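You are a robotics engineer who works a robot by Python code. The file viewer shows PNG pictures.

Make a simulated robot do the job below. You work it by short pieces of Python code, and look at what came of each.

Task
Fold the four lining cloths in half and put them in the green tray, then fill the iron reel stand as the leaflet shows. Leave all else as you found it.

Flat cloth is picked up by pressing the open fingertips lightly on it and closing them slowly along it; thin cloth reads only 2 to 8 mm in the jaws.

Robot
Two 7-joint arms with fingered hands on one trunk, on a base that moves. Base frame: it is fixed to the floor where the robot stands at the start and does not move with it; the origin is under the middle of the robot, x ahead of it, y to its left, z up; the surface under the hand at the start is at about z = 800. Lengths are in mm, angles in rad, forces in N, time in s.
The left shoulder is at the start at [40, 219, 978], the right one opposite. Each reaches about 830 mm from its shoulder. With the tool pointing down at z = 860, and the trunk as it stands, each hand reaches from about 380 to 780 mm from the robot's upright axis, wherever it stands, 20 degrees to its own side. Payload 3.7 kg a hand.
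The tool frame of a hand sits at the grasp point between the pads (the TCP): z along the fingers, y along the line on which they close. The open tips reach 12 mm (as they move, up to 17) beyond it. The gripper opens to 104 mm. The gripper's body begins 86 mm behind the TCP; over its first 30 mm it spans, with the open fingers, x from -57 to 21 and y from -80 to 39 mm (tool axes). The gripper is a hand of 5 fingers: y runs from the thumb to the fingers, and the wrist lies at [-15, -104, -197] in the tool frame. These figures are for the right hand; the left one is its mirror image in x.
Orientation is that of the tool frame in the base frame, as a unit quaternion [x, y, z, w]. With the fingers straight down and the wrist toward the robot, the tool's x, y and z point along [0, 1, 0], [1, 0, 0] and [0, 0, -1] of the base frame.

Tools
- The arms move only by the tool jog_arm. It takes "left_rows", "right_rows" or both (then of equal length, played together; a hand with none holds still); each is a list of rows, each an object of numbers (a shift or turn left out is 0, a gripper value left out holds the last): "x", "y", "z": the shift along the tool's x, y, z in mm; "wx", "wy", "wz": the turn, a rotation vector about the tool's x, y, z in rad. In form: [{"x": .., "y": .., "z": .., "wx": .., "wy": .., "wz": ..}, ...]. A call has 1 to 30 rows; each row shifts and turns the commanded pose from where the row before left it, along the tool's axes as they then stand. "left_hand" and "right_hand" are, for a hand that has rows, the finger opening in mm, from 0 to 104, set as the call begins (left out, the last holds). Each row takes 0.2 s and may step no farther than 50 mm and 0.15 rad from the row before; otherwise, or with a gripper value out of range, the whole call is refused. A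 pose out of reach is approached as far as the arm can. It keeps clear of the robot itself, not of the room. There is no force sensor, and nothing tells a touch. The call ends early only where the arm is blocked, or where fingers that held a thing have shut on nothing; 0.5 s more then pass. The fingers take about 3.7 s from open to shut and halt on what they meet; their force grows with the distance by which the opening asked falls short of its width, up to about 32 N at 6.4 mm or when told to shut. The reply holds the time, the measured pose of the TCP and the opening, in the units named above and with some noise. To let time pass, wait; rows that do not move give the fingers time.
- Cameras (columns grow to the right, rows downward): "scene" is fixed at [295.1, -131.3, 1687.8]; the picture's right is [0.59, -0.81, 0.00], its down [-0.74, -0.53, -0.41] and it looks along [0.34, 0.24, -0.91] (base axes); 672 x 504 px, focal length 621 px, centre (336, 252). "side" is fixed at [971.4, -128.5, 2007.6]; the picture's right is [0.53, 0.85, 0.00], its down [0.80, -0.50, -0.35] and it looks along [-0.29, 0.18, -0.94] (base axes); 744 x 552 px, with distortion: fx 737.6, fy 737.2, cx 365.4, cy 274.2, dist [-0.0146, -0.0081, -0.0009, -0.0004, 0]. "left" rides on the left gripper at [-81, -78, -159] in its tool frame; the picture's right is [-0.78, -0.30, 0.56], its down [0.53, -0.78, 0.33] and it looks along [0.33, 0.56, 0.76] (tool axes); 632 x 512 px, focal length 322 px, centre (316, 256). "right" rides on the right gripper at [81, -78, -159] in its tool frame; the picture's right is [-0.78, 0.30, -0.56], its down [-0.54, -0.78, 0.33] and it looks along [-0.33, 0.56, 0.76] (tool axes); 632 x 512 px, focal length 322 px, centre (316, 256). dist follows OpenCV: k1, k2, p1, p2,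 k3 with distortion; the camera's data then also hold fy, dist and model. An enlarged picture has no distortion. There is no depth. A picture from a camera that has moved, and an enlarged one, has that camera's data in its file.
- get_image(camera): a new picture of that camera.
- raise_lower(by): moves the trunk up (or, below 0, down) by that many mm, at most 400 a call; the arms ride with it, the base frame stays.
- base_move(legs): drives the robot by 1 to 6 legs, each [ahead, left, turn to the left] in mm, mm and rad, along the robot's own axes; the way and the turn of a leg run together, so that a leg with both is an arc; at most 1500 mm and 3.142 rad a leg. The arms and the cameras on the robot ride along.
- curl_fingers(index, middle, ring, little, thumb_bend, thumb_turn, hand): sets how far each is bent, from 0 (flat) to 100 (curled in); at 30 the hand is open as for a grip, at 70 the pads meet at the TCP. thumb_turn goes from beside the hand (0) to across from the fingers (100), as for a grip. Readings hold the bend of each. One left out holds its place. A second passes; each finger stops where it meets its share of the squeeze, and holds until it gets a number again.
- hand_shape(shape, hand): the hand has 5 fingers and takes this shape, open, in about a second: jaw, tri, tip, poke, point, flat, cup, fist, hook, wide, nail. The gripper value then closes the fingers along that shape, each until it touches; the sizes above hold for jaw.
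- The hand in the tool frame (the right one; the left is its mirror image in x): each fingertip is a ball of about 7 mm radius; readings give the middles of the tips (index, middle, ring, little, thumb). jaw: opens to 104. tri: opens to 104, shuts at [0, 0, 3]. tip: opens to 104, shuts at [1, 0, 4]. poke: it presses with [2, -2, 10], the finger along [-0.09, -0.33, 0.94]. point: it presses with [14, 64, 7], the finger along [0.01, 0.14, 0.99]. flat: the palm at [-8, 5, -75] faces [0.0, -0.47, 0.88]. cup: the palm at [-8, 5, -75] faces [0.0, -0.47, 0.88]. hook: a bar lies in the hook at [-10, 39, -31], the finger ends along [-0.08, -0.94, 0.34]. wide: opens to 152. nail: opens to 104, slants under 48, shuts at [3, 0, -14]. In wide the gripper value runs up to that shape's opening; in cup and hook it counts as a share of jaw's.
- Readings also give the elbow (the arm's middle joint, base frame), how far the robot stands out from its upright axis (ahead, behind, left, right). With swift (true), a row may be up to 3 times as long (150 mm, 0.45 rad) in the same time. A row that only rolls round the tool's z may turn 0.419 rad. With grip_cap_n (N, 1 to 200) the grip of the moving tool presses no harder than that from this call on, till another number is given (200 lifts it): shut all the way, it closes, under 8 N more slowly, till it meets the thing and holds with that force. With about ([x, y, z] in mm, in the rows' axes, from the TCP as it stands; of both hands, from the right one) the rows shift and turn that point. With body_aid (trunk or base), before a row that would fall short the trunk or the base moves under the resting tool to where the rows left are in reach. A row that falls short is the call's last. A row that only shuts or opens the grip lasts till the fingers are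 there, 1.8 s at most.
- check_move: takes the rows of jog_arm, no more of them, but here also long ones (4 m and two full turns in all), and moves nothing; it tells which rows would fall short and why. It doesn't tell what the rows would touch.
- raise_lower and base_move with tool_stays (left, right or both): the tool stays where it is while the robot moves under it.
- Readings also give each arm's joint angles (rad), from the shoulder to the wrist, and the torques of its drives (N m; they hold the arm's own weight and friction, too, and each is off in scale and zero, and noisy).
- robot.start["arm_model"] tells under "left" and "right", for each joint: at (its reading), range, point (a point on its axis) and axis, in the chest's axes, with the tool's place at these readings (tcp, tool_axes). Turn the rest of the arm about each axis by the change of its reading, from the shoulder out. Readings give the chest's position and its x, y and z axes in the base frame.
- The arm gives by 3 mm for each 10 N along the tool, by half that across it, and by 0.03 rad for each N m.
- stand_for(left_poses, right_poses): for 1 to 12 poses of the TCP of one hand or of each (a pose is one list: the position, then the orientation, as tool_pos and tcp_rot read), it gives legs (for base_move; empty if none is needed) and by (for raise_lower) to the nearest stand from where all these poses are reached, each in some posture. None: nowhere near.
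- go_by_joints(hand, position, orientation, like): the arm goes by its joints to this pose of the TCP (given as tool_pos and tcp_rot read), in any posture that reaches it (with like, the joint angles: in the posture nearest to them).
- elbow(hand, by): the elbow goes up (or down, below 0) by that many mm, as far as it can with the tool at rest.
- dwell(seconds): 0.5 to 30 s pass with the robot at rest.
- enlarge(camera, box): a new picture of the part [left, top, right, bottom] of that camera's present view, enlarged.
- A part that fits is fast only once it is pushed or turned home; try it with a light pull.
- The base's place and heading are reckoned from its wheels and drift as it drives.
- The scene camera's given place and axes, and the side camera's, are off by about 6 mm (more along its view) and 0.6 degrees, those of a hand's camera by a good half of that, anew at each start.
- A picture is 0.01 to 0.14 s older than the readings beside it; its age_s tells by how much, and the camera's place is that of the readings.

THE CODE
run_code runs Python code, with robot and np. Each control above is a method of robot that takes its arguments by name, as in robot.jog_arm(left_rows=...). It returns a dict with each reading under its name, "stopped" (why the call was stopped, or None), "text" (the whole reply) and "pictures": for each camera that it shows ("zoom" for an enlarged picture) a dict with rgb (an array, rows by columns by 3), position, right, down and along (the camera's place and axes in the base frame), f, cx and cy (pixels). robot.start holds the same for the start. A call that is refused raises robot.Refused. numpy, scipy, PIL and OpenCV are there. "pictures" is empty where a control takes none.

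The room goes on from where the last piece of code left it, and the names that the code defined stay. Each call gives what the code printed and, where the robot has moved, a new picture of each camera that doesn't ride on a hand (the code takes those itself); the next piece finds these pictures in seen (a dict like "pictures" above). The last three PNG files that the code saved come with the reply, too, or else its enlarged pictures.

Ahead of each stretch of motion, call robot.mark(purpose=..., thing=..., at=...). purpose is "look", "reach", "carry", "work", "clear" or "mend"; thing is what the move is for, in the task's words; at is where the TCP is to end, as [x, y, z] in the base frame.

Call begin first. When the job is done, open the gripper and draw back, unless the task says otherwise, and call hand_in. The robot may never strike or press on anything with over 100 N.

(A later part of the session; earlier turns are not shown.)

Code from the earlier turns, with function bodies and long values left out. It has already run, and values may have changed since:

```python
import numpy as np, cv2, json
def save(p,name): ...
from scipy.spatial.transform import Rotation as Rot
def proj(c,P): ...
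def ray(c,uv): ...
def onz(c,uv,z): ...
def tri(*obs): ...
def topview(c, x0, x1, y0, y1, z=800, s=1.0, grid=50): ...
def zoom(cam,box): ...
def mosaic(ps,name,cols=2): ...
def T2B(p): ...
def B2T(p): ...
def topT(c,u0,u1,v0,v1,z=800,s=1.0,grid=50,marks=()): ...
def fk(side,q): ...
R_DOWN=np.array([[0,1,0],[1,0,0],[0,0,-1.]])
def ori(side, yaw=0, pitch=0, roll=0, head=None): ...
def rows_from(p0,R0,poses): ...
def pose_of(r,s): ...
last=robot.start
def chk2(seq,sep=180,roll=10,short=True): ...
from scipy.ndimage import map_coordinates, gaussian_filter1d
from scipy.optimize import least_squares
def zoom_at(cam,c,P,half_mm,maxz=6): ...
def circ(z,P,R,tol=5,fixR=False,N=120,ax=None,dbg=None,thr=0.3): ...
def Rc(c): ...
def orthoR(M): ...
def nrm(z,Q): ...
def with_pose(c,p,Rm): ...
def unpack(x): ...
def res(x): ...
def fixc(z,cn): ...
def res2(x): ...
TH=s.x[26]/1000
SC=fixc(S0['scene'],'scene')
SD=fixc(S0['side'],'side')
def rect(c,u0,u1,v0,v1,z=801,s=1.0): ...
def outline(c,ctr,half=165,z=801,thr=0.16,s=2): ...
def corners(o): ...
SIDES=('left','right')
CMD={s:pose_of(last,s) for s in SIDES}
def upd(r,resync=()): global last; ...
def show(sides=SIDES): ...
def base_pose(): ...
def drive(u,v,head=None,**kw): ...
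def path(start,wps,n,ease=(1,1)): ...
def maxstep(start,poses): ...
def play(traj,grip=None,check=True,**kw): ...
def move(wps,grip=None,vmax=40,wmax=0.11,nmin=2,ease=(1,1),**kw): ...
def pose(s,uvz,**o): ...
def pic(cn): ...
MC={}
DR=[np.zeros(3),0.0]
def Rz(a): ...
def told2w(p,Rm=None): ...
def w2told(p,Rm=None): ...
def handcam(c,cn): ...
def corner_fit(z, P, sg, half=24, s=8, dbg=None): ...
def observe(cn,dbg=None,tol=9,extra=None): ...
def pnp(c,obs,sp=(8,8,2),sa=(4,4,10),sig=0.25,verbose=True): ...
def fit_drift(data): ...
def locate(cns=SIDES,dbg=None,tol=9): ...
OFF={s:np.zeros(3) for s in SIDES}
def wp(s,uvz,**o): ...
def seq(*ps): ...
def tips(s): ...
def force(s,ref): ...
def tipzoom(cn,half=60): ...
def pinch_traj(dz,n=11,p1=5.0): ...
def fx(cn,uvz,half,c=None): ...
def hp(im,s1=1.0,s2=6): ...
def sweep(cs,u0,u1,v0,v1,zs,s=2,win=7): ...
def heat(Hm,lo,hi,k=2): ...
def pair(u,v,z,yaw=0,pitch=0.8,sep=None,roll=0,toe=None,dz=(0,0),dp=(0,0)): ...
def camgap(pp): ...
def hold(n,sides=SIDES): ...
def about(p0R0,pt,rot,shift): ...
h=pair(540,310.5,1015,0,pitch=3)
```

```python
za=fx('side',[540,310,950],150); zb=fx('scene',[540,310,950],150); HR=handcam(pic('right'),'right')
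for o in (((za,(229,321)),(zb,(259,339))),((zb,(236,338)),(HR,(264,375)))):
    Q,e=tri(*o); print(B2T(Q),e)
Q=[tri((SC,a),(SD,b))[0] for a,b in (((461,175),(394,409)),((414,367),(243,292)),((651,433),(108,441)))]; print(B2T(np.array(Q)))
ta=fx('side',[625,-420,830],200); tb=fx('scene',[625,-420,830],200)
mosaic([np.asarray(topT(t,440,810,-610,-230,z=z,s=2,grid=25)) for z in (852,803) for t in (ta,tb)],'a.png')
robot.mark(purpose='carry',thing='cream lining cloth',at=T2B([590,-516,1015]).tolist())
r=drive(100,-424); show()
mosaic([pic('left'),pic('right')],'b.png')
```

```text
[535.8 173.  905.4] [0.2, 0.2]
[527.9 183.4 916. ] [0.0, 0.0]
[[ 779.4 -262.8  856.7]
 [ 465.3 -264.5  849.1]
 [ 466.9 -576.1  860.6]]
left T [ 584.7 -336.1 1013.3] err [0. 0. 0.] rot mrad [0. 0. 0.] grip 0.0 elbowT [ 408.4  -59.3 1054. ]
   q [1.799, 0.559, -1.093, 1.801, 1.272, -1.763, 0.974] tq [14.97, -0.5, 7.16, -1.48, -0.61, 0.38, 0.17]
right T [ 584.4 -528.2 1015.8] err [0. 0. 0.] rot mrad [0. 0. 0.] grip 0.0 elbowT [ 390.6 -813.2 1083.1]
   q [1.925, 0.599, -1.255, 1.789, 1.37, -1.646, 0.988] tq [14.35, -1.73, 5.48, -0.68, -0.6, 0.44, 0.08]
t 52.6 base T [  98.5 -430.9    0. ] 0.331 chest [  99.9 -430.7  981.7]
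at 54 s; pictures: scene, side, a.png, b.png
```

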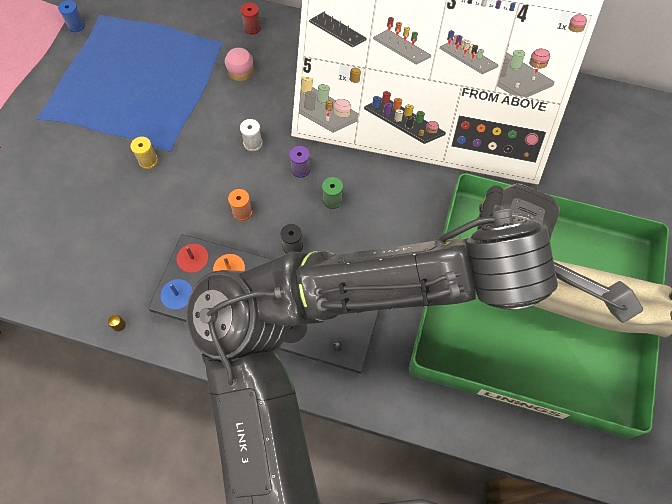

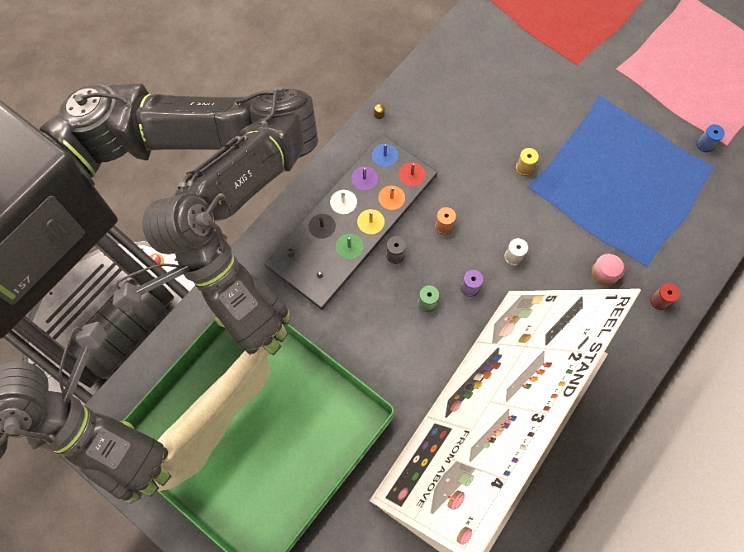

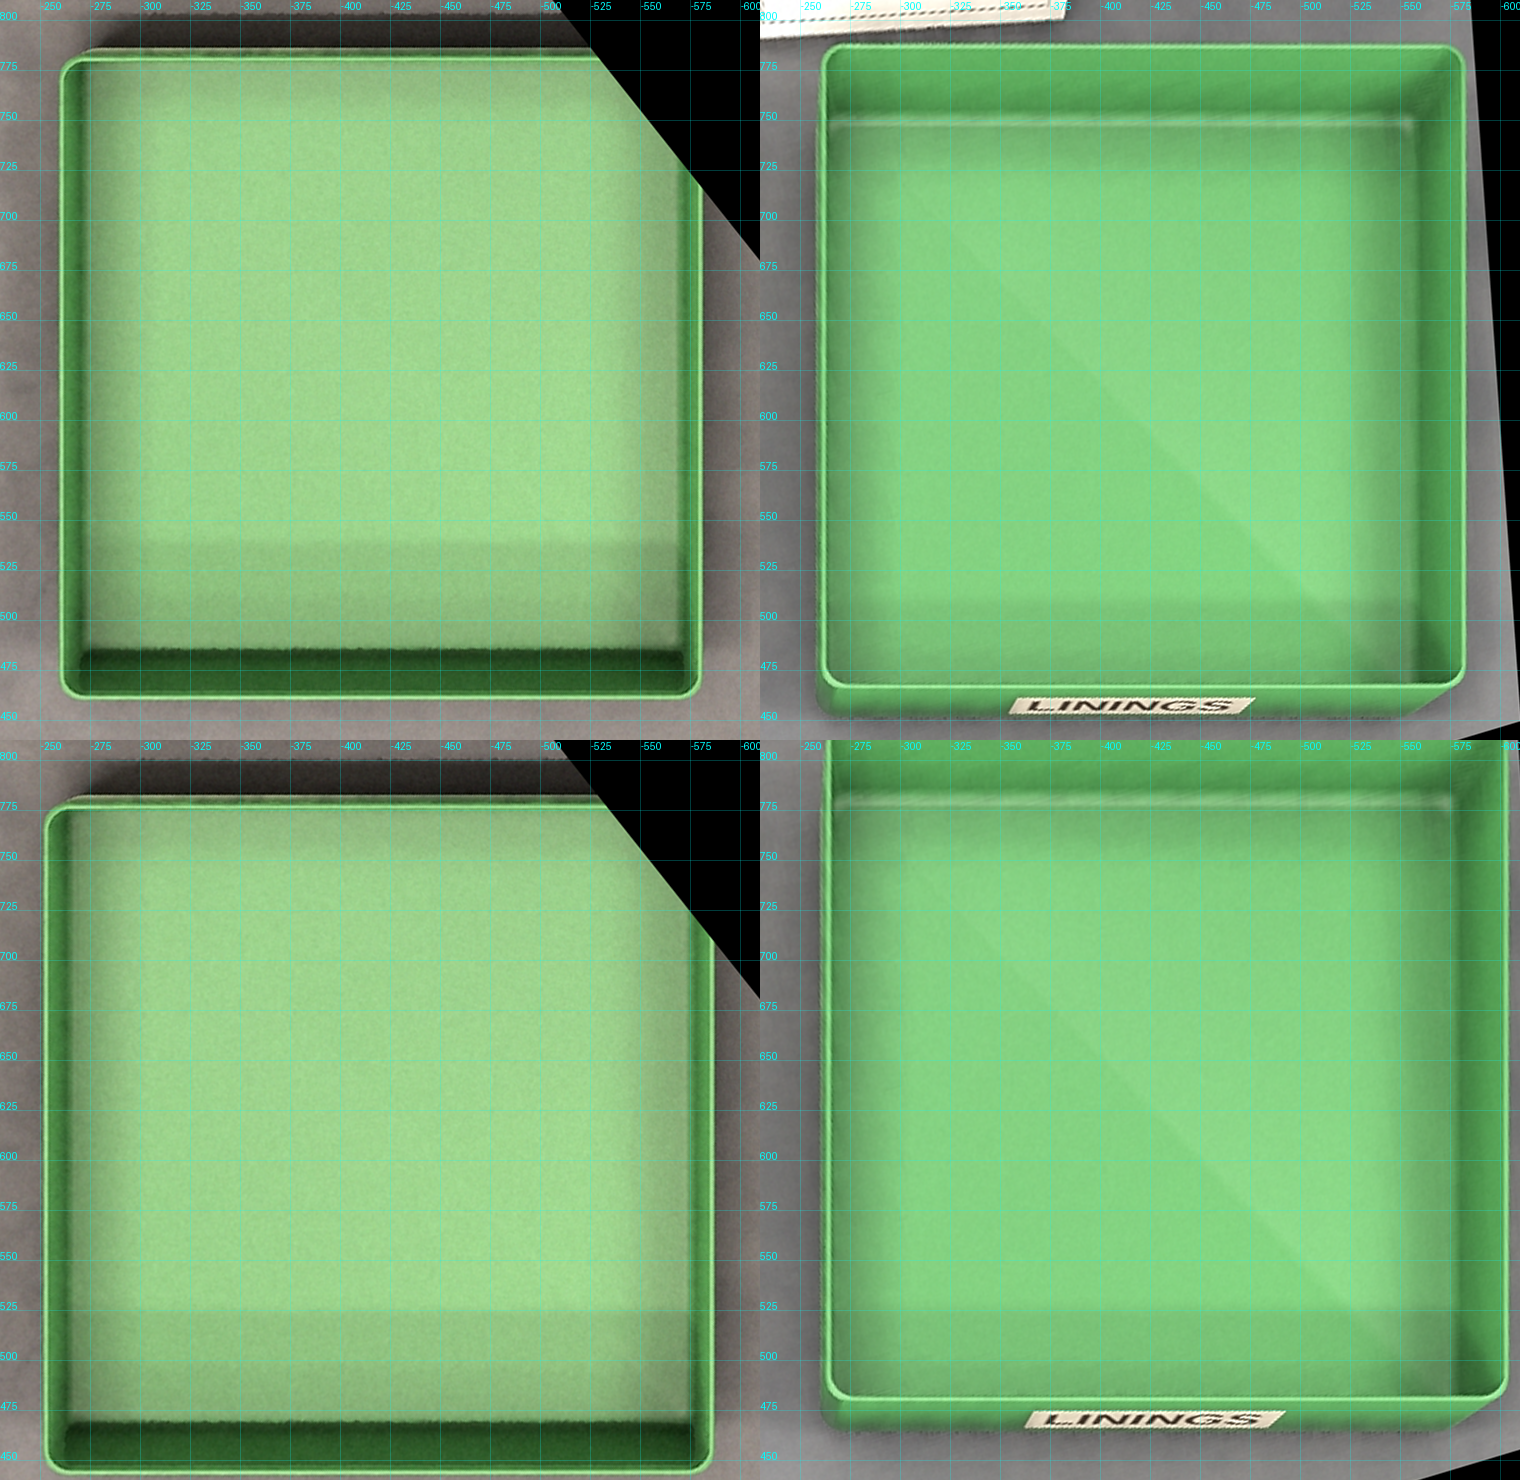

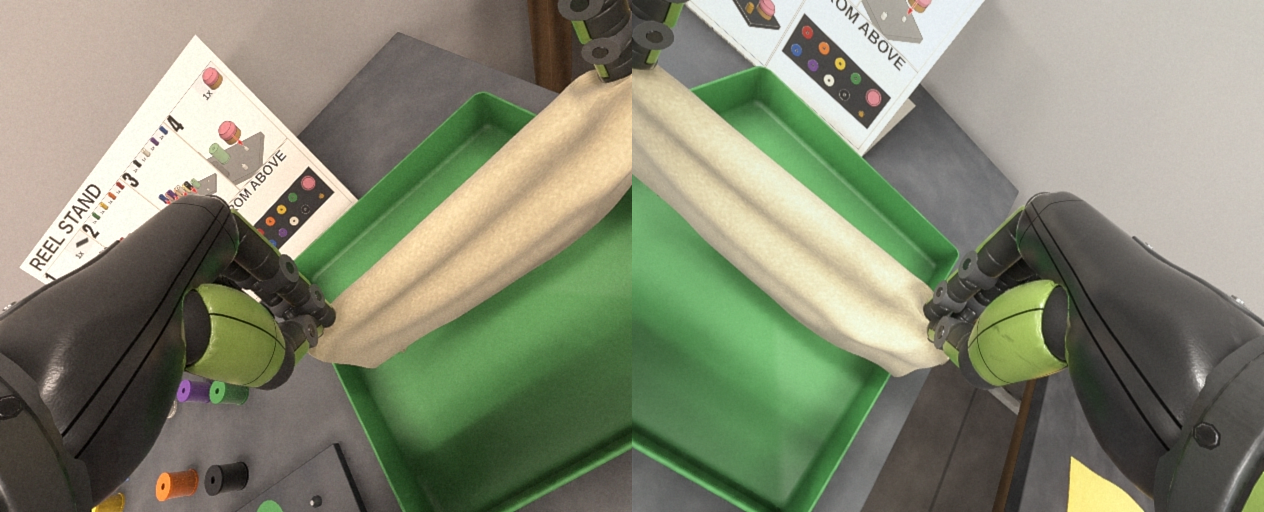

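```python
dbg=[]; HC=locate(dbg=dbg,tol=14)
def overlay(c,lines,col=(255,0,255)):
    I=np.asarray(c['rgb']).astype(np.uint8).copy()
    for l in lines:
        l=np.array(l,float); Q=np.concatenate([np.linspace(a,b,40) for a,b in zip(l[:-1],l[1:])]); Q=T2B(Q); Q=Q[(Q-c['position'])@c['along']>20]
        for q in proj(c,Q):
            if abs(q).max()<3000: cv2.circle(I,(int(q[0]),int(q[1])),1,col,-1)
    return I
RIM=[[465,-262,858],[783,-262,858],[783,-580,858],[465,-580,858],[465,-262,858]]
mosaic([overlay(HC[s],[RIM]) for s in SIDES],'a.png')
za=fx('side',[585,-425,950],150); zb=fx('scene',[585,-425,950],150); mosaic([za,zb],'b.png')
for s in SIDES: print(s,B2T(told2w(pose_of(last,s)[0])))
```

```text
drift T [  2.8 -12.3   0. ] mrad 19.0 rest [[ 0.  -0.  -0.5 -5.1  0.7  0.5]
 [ 0.   0.   0.   0.   0.   0. ]] [['r_green', 'r_purple', 'r_black', 'r_orange', 'blueFR', 'pinkFL'], []]
  pnp n 6 dpos T [ 0.2 -0.1 -0.6] drot mrad [-4.3  2.9  0.5] res {'r_green': 0.87, 'r_purple': 1.1, 'r_black': 1.09, 'r_orange': 0.83, 'blueFR': 30.67, 'pinkFL': 0.1}
  pnp n 0 dpos T [0. 0. 0.] drot mrad [0. 0. 0.] res {}
left [ 593.8 -337.2 1013.3]
right [ 597.2 -529.2 1015.8]
at 54 s; pictures: a.png, b.png
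```

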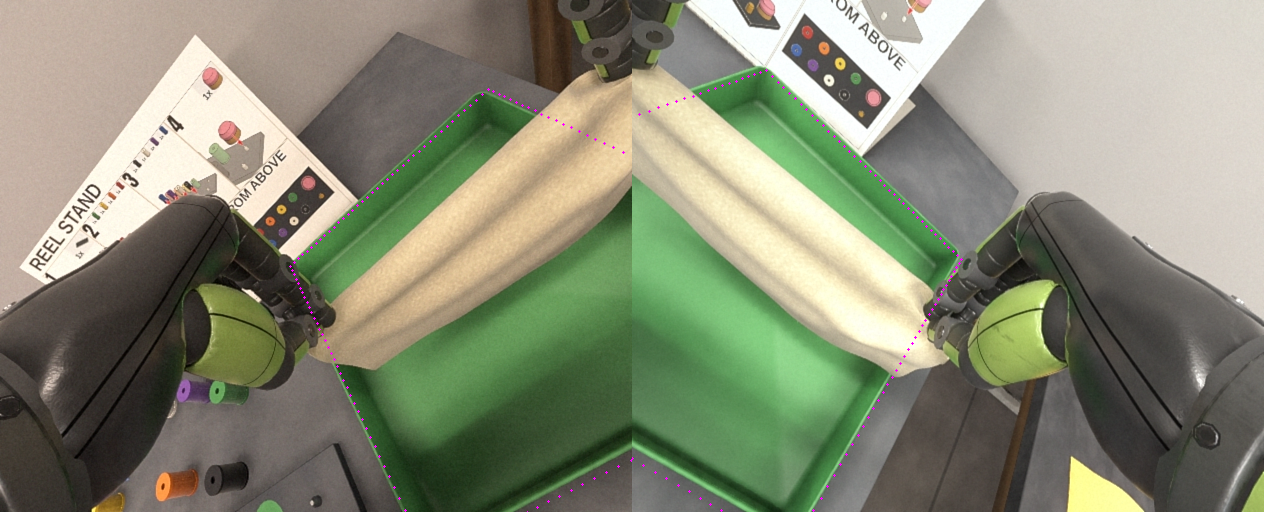

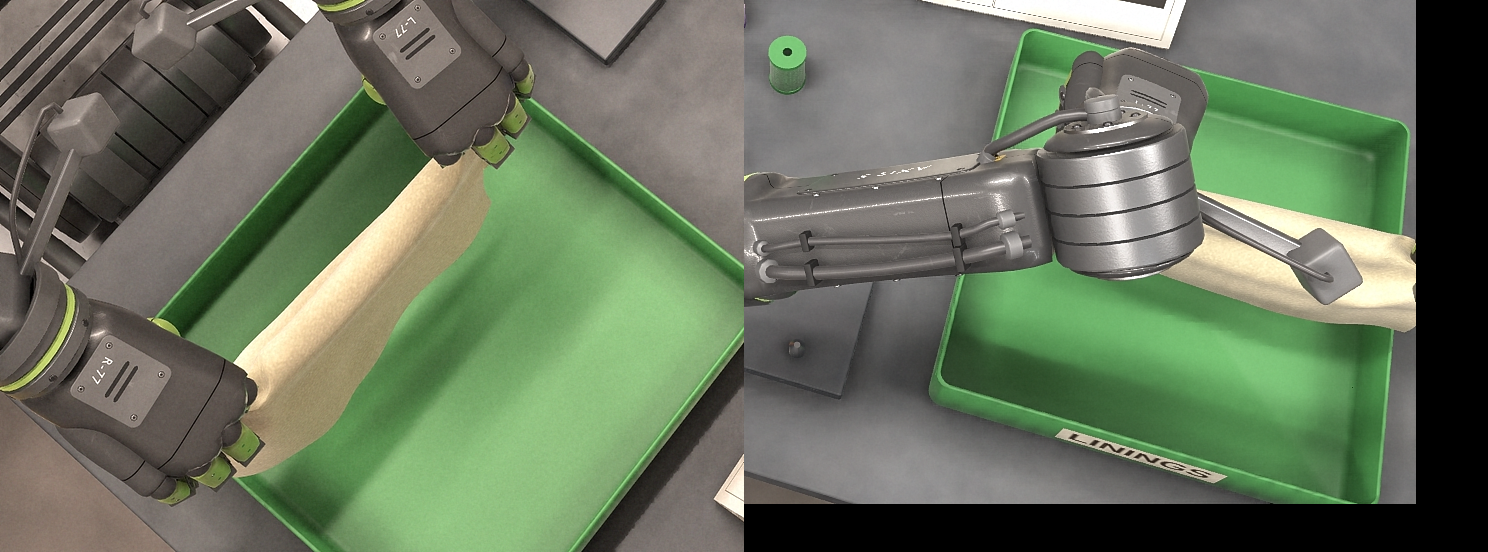

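```python
RIML=[(0,463.2,-1),(0,783,1),(1,-260,1),(1,-580,-1)]
def rim_obs(c,tol=14):
    img=cv2.GaussianBlur(np.asarray(c['rgb']).astype(np.float32),(0,0),0.6); out=[]
    gn=(img[...,1]-0.5*(img[...,0]+img[...,2]))/(img.mean(-1)+20)
    for li,(ax,val,sg) in enumerate(RIML):
        for t in (np.arange(-560,-275,10.) if ax==0 else np.arange(483,768,10.)):
            d=np.arange(-tol,tol+4,0.25); Q=np.zeros((len(d),3)); Q[:,2]=859.5; Q[:,ax]=val+sg*d; Q[:,1-ax]=t; Q=T2B(Q)
            if ((Q-c['position'])@c['along']).min()<30: continue
            uv=proj(c,Q)
            if uv.min()<2 or uv[:,0].max()>img.shape[1]-2 or uv[:,1].max()>img.shape[0]-2: continue
            g=map_coordinates(gn,[uv[:,1]-.5,uv[:,0]-.5],order=1); col=np.stack([map_coordinates(img[...,j],[uv[:,1]-.5,uv[:,0]-.5],order=1) for j in range(3)],-1)
            if g[:8].min()<0.25 or g[-12:].max()>0.08 or np.ptp(col[-12:].mean(0))>22 or not 60<col[-12:].mean()<170: continue
            i=np.where(g>0.2)[0].max(); out.append((li,nrm(c,Q[i])))
    return out
def cam_res(p,Rm,obs,lines,sig=0.3):
    r=[]
    for k,P,o in obs:
        d=Rm.T@(P-p); r+=list((d[:2]/d[2]-o)*d[2]/sig)
    for li,o in lines:
        d=Rm@np.array([*o,1]); q=B2T(p+d*(859.5-p[2])/d[2]); r.append((q[RIML[li][0]]-RIML[li][1])/1.5)
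    return r
def locate(cns=SIDES,dbg=None,tol=9,rim=False,update=True):
    data=[]
    for cn in cns:
        raw,c,obs=observe(cn,dbg,tol); data.append((cn,raw,obs,rim_obs(c) if rim else []))
    def cam(x,i):
        cn,raw=data[i][:2]; R0_=orthoR(Rc(raw)); p=raw['position']+R0_@MC[cn][0]; Rm=R0_@MC[cn][1]
        y=x[3+6*i:9+6*i]; return Rz(x[2]/1000)@p+[x[0],x[1],0]+y[:3],Rot.from_rotvec(y[3:]/1000).as_matrix()@Rz(x[2]/1000)@Rm
    def f(x):
        r=[]
        for i,d in enumerate(data):
            r+=cam_res(*cam(x,i),d[2],d[3])+list(x[3+6*i:6+6*i]/1.5)+list(x[6+6*i:9+6*i]/3.5)
        return np.r_[r,(x[:2]-DR[0][:2])/30,(x[2]-DR[1]*1000)/15]
    x=np.r_[DR[0][:2],DR[1]*1000,np.zeros(6*len(data))]
    for thr in (4,1.5,None):
        x=least_squares(f,x,loss='soft_l1').x
        if thr:
            for i,d in enumerate(data):
                p,Rm=cam(x,i)
                data[i]=(d[0],d[1],[o for o in d[2] if np.linalg.norm(cam_res(p,Rm,[o],[]))*0.3<thr],[l for l in d[3] if abs(cam_res(p,Rm,[],[l])[0])*1.5<thr*1.5])
    if update: DR[0]=np.array([x[0],x[1],0]); DR[1]=x[2]/1000
    out={}
    print('drift T',B2T([x[0],x[1],0]),'mrad',round(x[2],1))
    for i,d in enumerate(data):
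        out[d[0]]=with_pose(d[1],*cam(x,i)); r=np.array(cam_res(*cam(x,i),d[2],[]))*0.3
        print(' ',d[0],'rest',B2T(x[3+6*i:6+6*i]),B2T(x[6+6*i:9+6*i]),[o[0] for o in d[2]],'rim',np.bincount([l[0] for l in d[3]],minlength=4) if d[3] else 0,'rms',round(float(np.sqrt(np.mean(r**2))),2) if len(r) else None)
    return out
HC=locate(rim=True,tol=14); HC=locate(rim=True,tol=8)
RIM=[[463,-260,859.5],[783,-260,859.5],[783,-580,859.5],[463,-580,859.5],[463,-260,859.5]]
mosaic([overlay(HC[s],[RIM]) for s in SIDES],'a.png')
for s in SIDES: print(s,B2T(told2w(pose_of(last,s)[0])))
Q,e=tri((za,(164,36)),(zb,(1328-744,266))); 
Q,e=tri((za,(83,124)),(zb,(1328-744,266))); p,Rm=told2w(*pose_of(last,'left')); print('cube',B2T(Q),e,B2T(p+Rm@[-85.5,-85.6,-170.5]))
Q,e=tri((za,(164,36)),(zb,(1328-744,266))); print(B2T(Q),e)
```

```text
drift T [ 1.  -8.6  0. ] mrad 8.0
  left rest [-0.2 -0.2 -0.4] [ 0.   1.3 -0.7] ['r_green', 'r_purple', 'r_black', 'r_orange'] rim [ 0 18 11  4] rms 0.04
  right rest [ 0.2  0.2 -0.6] [-0.5 -0.   0.1] [] rim [ 0 17  7 12] rms None
drift T [ 1.2 -8.2  0. ] mrad 7.4
  left rest [-0.3 -0.2 -0.4] [-0.   1.2 -0.2] ['r_green', 'r_purple', 'r_black', 'r_orange'] rim [ 2 17 12  6] rms 0.04
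  right rest [ 0.3  0.2 -0.6] [-0.3  0.1  0.1] [] rim [ 2 16  8 12] rms None
left [ 588.4 -340.  1013.3]
right [ 589.5 -532.1 1015.8]
cube [ 483.4 -440.6 1164. ] [26.2, 26.2] [ 480.6 -409.8 1178.3]
[ 480.2 -406.3 1184. ] [0.9, 0.9]
at 54 s; pictures: a.png
```

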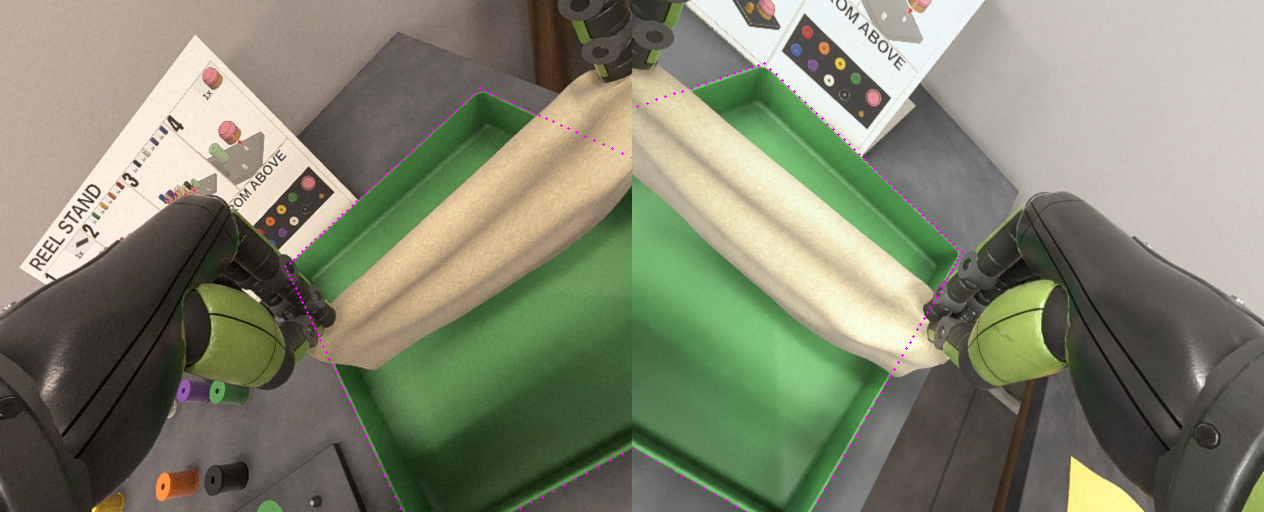

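```python
VC=-418
e=pair(640,VC,825,0,pitch=20)
robot.mark(purpose='carry',thing='cream lining cloth',at=e['right'][0].tolist())
r=move(seq(pair(700,VC,1003,0,pitch=4),pair(752,VC,965,0,pitch=5),pair(757,VC,940,0,pitch=5)),vmax=24,ease=(1,1.3))
za=fx('side',[720,-420,880],170); zb=fx('scene',[720,-420,880],170); mosaic([za,zb,pic('left'),pic('right')],'a.png'); show()
```

```text
left T [ 753.  -318.3  938.4] err [-0.5  1.  -0.1] rot mrad [3.9 1.4 4.4] grip 1.8 elbowT [ 435.  -101.6 1015. ]
   q [1.655, 0.417, -1.204, 1.236, 1.075, -1.379, 0.592] tq [19.23, 0.24, 7.44, 0.67, -0.44, 0.7, 0.07]
right T [ 752.3 -511.   942.7] err [0.3 0.3 0.7] rot mrad [0.2 0.6 1.8] grip 0.0 elbowT [ 435.8 -742.2 1042.9]
   q [1.754, 0.353, -1.372, 1.192, 1.168, -1.309, 0.677] tq [18.61, -1.86, 5.82, 0.28, -0.37, 0.7, 0.04]
t 57.0 base T [  98.5 -430.9    0. ] 0.331 chest [ 101.  -430.4  982.4]
at 57 s; pictures: scene, side, a.png
```

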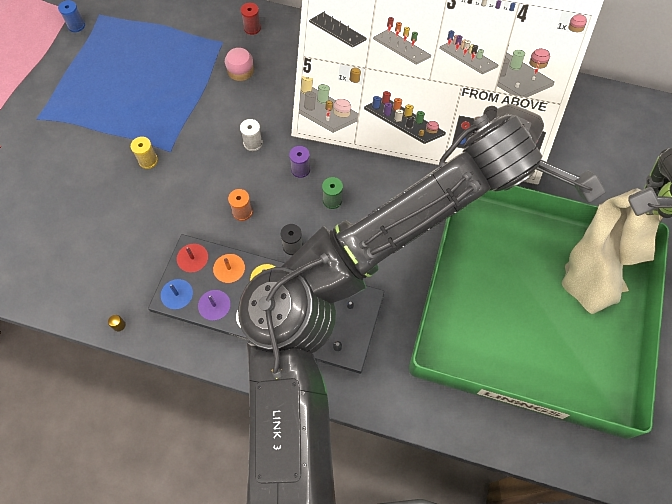

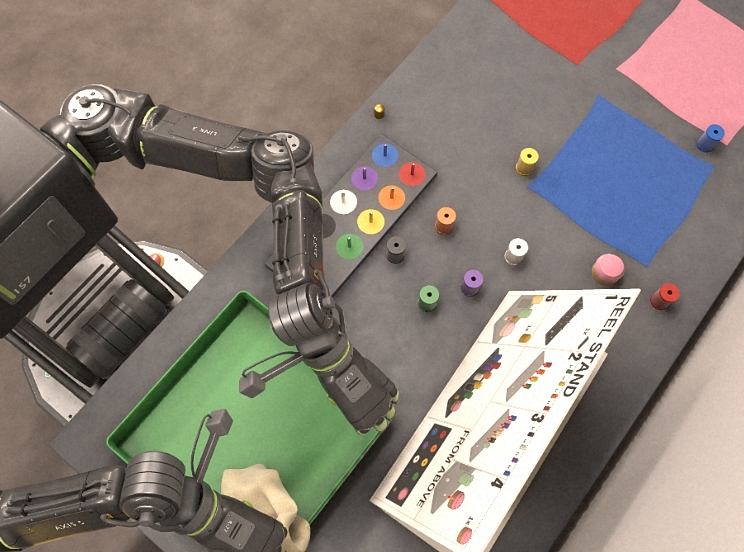

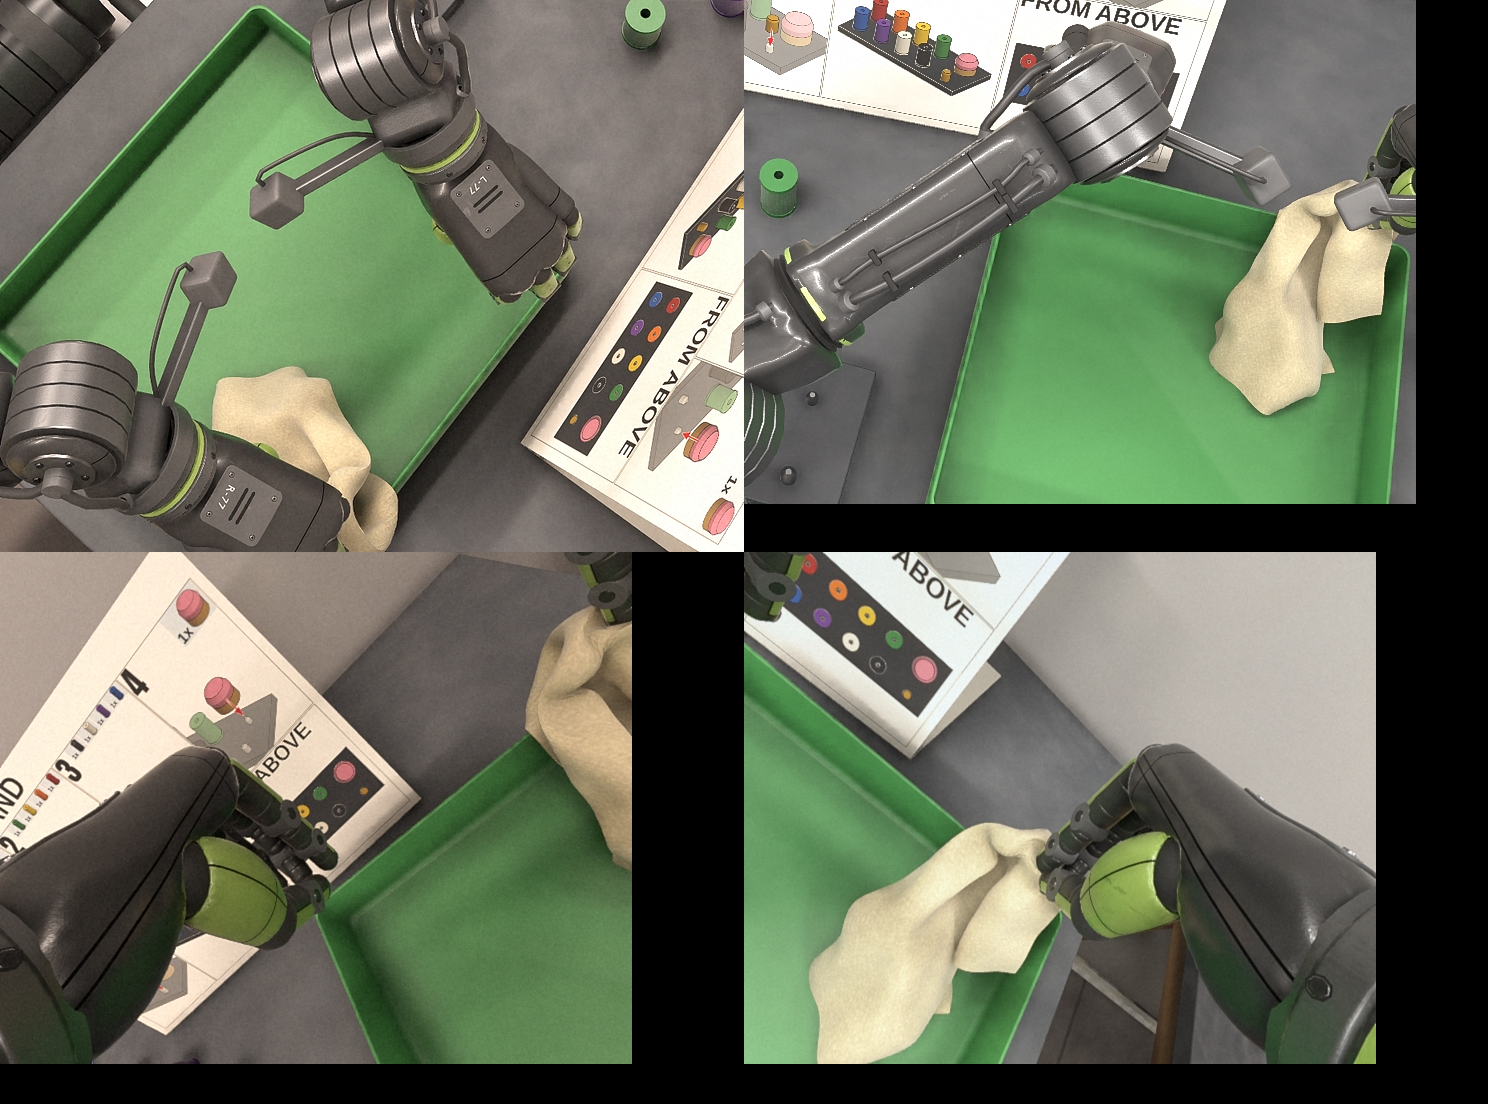

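```python
for s in SIDES: print(s,last[s+'_fingertips'],last[s+'_bend'])
HC=locate(rim=True,tol=8,update=False)
ctr=[690,-500,825]
za=fx('side',ctr,85); zb=fx('scene',ctr,85); zr=fx('right',ctr,85,HC['right']); zl=with_pose(zoom('left',[450,30,632,330]),HC['left']['position'],Rc(HC['left']))
def up(z,k=2): return cv2.resize(np.asarray(z['rgb']).astype(np.uint8),None,fx=k,fy=k,interpolation=cv2.INTER_CUBIC)
def enh(im):
    l=cv2.cvtColor(im,cv2.COLOR_RGB2LAB); l[...,0]=cv2.createCLAHE(3,(4,4)).apply(l[...,0]); return cv2.cvtColor(l,cv2.COLOR_LAB2RGB)
mosaic([enh(up(za,1.3)),enh(up(zb,1.4))],'a.png'); mosaic([enh(up(zr,1.5)),enh(up(zl,1.5))],'b.png')
```

```text
left [[-7.5, 4.7, 4.0], [11.0, 3.7, 4.3], [27.8, 3.4, 0.0], [43.2, 5.0, -11.6], [2.5, -10.5, 1.4]] [70.0, 71.0, 71.0, 71.0, 64.0, 100.0]
right [[6.2, -0.2, 3.3], [-11.6, 1.2, 4.7], [-27.9, -0.1, -0.8], [-41.4, 1.5, -11.9], [-1.2, -8.4, 0.9]] [71.0, 71.0, 72.0, 72.0, 66.0, 100.0]
drift T [ -4.6 -14.3   0. ] mrad 18.2
  left rest [0.7 1.5 0.2] [-9.8  3.2  2.4] ['blueFL'] rim [0 7 9 0] rms 0.03
  right rest [-0.7 -1.5  0.3] [-1.4  0.6 -1.3] [] rim [ 0 14  0  8] rms None
at 57 s; pictures: a.png, b.png
```

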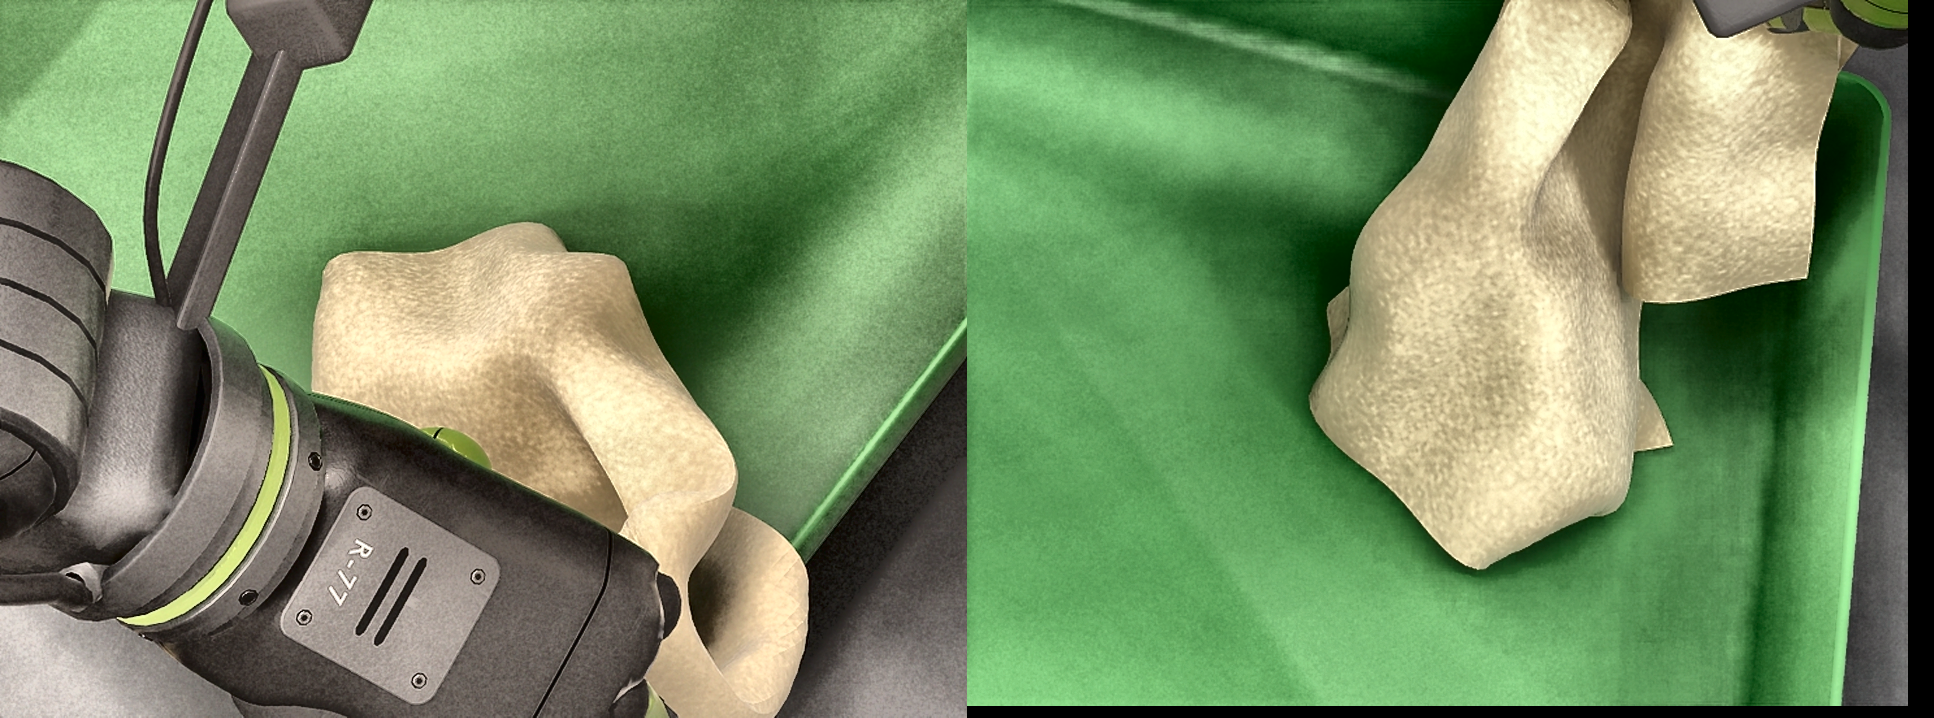

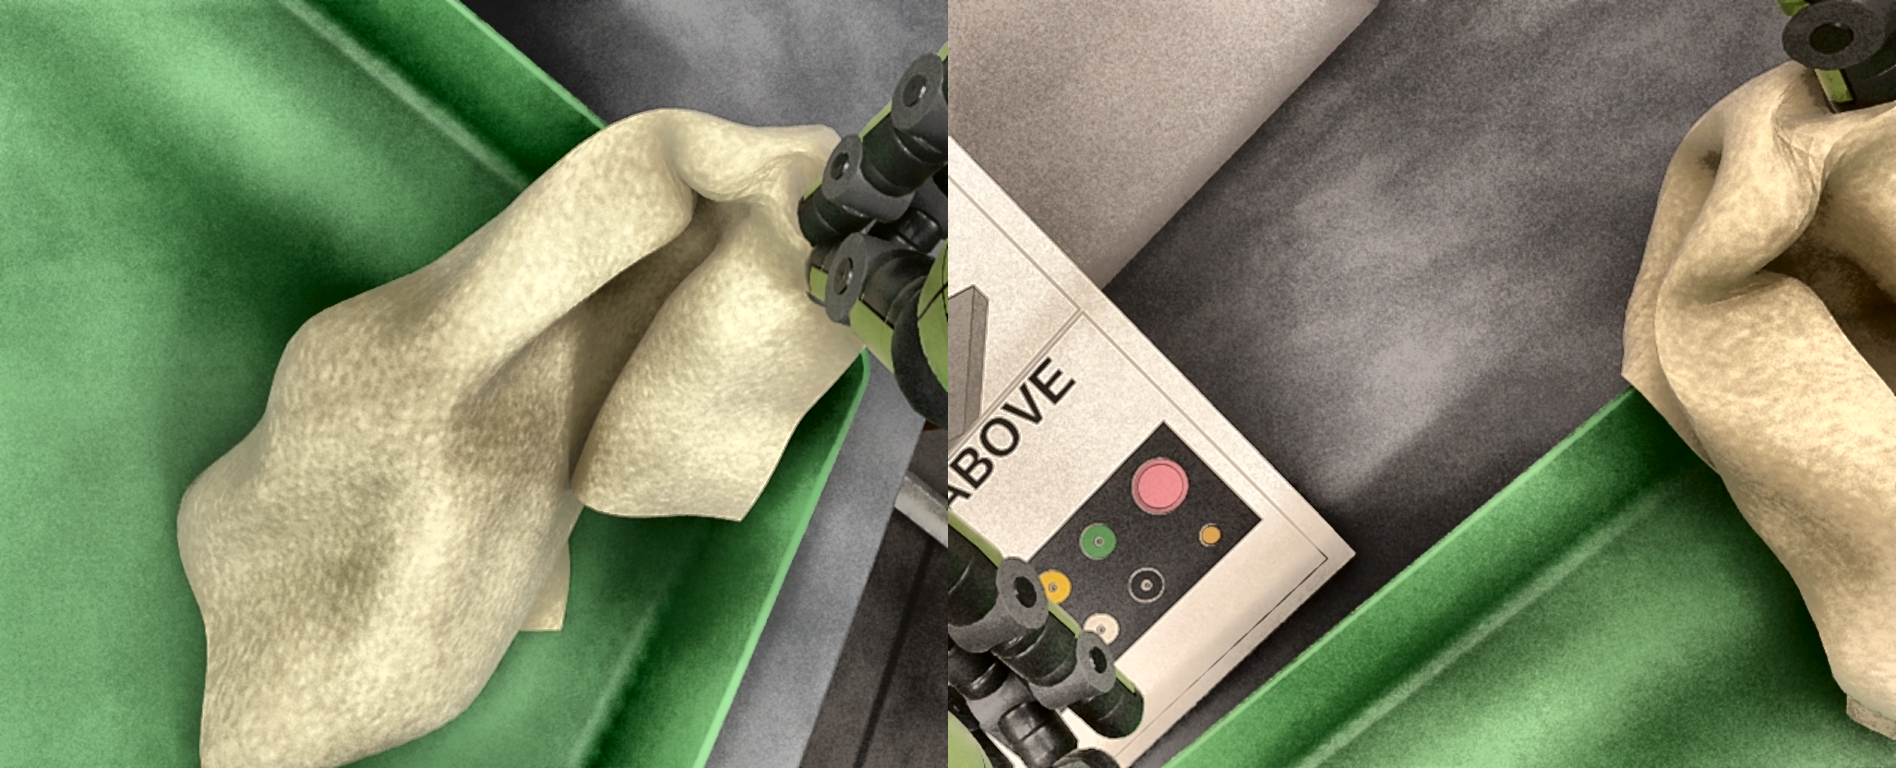

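```python
def hp_(s,uvz,yaw=0,pitch=0,roll=0,toe=0):
    sg=1 if s=='left' else -1
    Rm=(Rot.from_euler('z',TH+np.radians(yaw))*Rot.from_euler('y',-np.radians(pitch))*Rot.from_euler('x',-sg*np.radians(roll))*Rot.from_euler('z',-sg*np.radians(toe))).as_matrix()@R_DOWN
    return w2told(T2B(np.array(uvz,float)-OFF[s]),Rm)
wps={'right':[hp_('right',[690,-495,1070],pitch=10,toe=10),hp_('right',[620,-450,1160],pitch=15,roll=5,toe=10)],
     'left':[hp_('left',[690,-300,975],pitch=3,roll=25,toe=10),hp_('left',[620,-310,985],roll=55,toe=0)]}
robot.mark(purpose='mend',thing='cream lining cloth',at=wps['right'][-1][0].tolist())
tr={s:path(CMD[s],wps[s],16) for s in SIDES}
print([maxstep(CMD[s],tr[s]) for s in SIDES],min(camgap({s:tr[s][i] for s in SIDES}) for i in range(16)))
kw={s+'_rows':rows_from(*CMD[s],tr[s]) for s in SIDES}; print(robot.check_move(**kw)['text'])
r=robot.jog_arm(left_hand=60,**kw)
for s in SIDES: CMD[s]=tr[s][-1]
upd(r,SIDES if r['stopped'] else ()); show()
ctr=[620,-450,1020]
za=fx('side',ctr,150); zb=fx('scene',ctr,150); mosaic([za,zb,pic('left'),pic('right')],'a.png')
```

```text
[(np.float64(14.635977133330488), np.float64(0.08082686689943915)), (np.float64(21.637186194880965), np.float64(0.023228322653370378))] 56.85129269433333
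every row is in reach
left fingertips at the last pose, as now bent (base frame): [[689.0, -90.0, 988.0], [685.0, -80.0, 972.0], [680.0, -67.0, 961.0], [676.0, -49.0, 955.0], [672.0, -87.0, 981.0]]
right fingertips at the last pose, as now bent (base frame): [[726.0, -211.0, 1159.0], [736.0, -226.0, 1157.0], [742.0, -241.0, 1161.0], [748.0, -254.0, 1172.0], [721.0, -221.0, 1158.0]]
left T [ 615.8 -305.7  983.9] err [-0.8  0.6  0.4] rot mrad [-1.1  1.2 -0.9] grip 60.3 elbowT [330.6  38.3 934.2]
   q [1.248, 0.951, -0.782, 1.874, 1.529, -1.028, 1.18] tq [13.73, 1.81, 6.89, 0.23, -0.1, 1.11, 0.07]
right T [ 614.9 -446.8 1161.8] err [-0.6 -0.5 -0.2] rot mrad [-2.6  1.6  4.3] grip 0.0 elbowT [ 393.  -725.1 1154.9]
   q [2.142, 0.297, -1.194, 1.368, 1.292, -1.616, 0.897] tq [14.6, -0.92, 4.69, -0.98, -0.72, 0.7, 0.04]
t 61.4 base T [  98.5 -430.9    0. ] 0.331 chest [  99.9 -429.4  981.5]
at 63 s; pictures: scene, side, a.png
```

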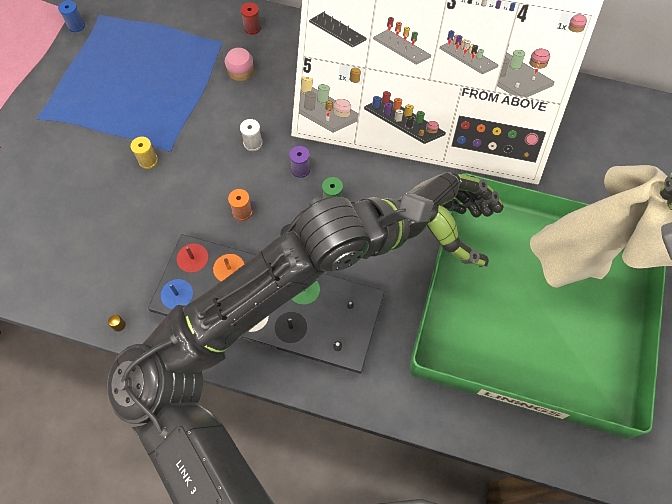

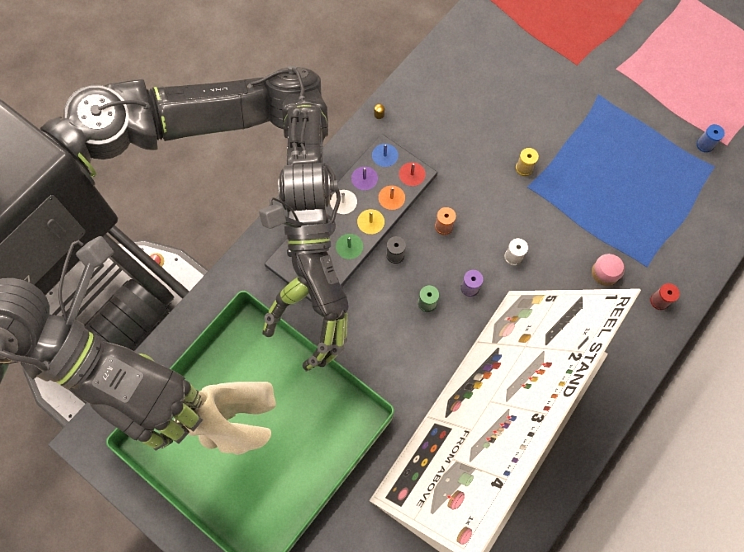

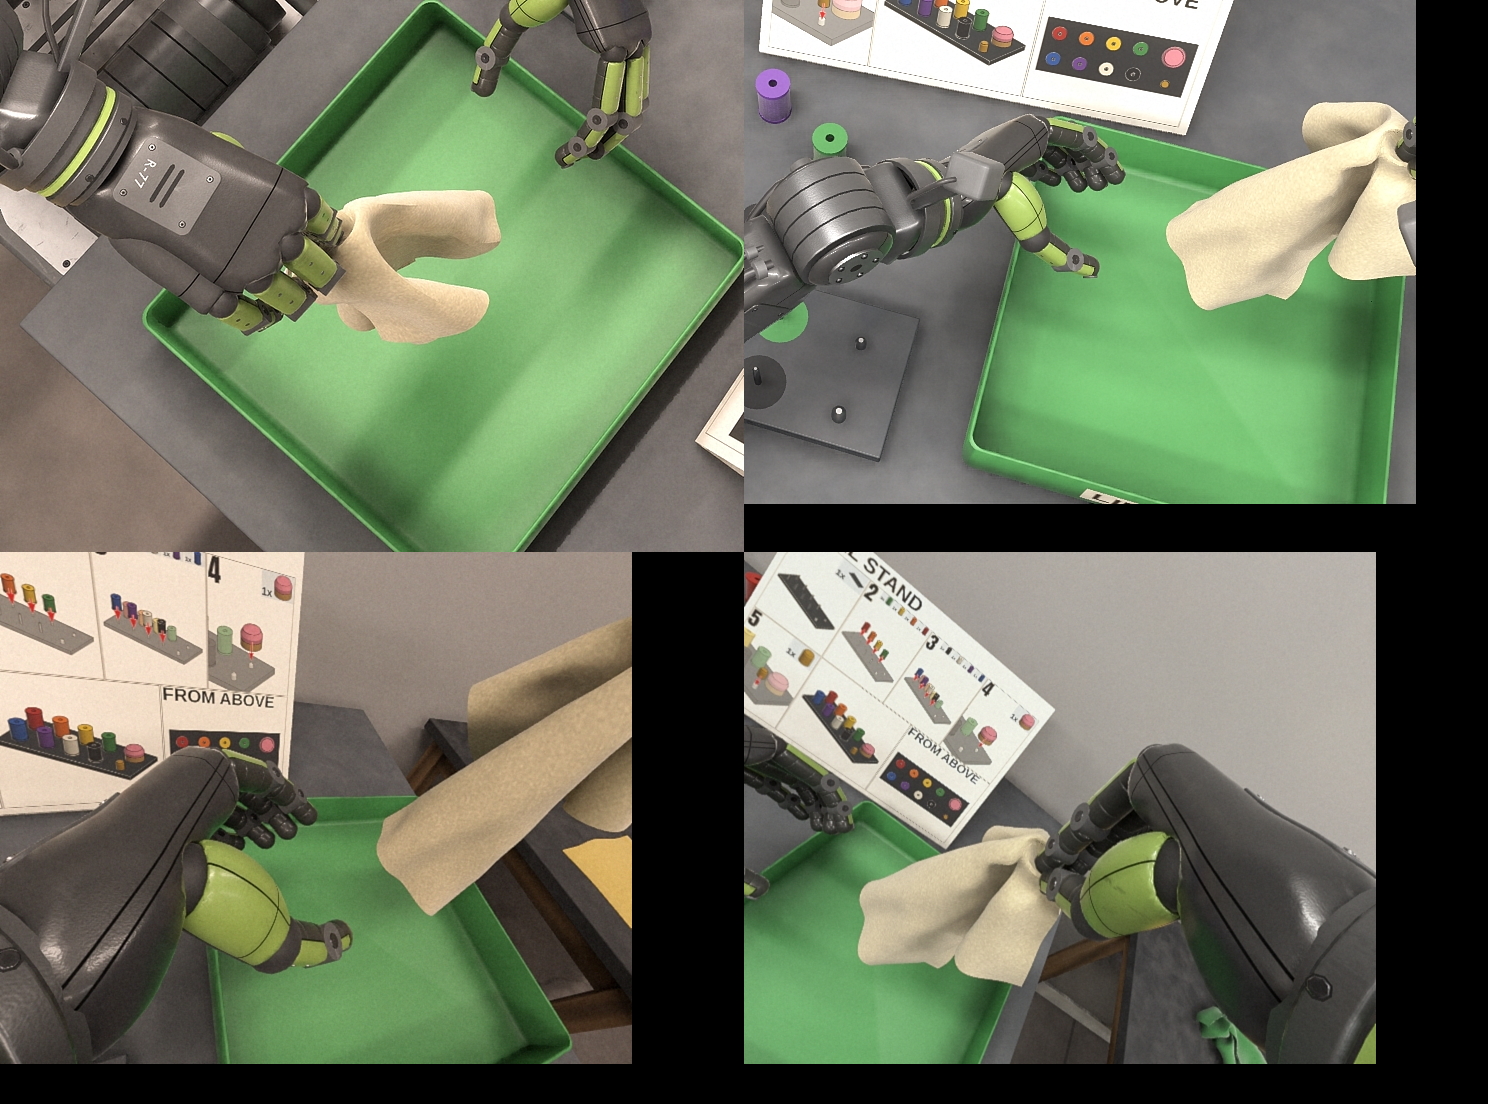

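```python
HL=handcam(pic('left'),'left'); HR=handcam(pic('right'),'right')
def hz(cn,box,c): return with_pose(zoom(cn,box),c['position'],Rc(c))
za=fixc(zoom('side',[175,365,305,461]),'side'); zb=fixc(zoom('scene',[515,190,655,295]),'scene'); zl=hz('left',[350,200,560,370],HL); zr=hz('right',[95,290,285,444],HR)
mosaic([enh(up(z,1)) for z in (za,zb,zl,zr)],'a.png')
```

```text
at 63 s; pictures: a.png
```

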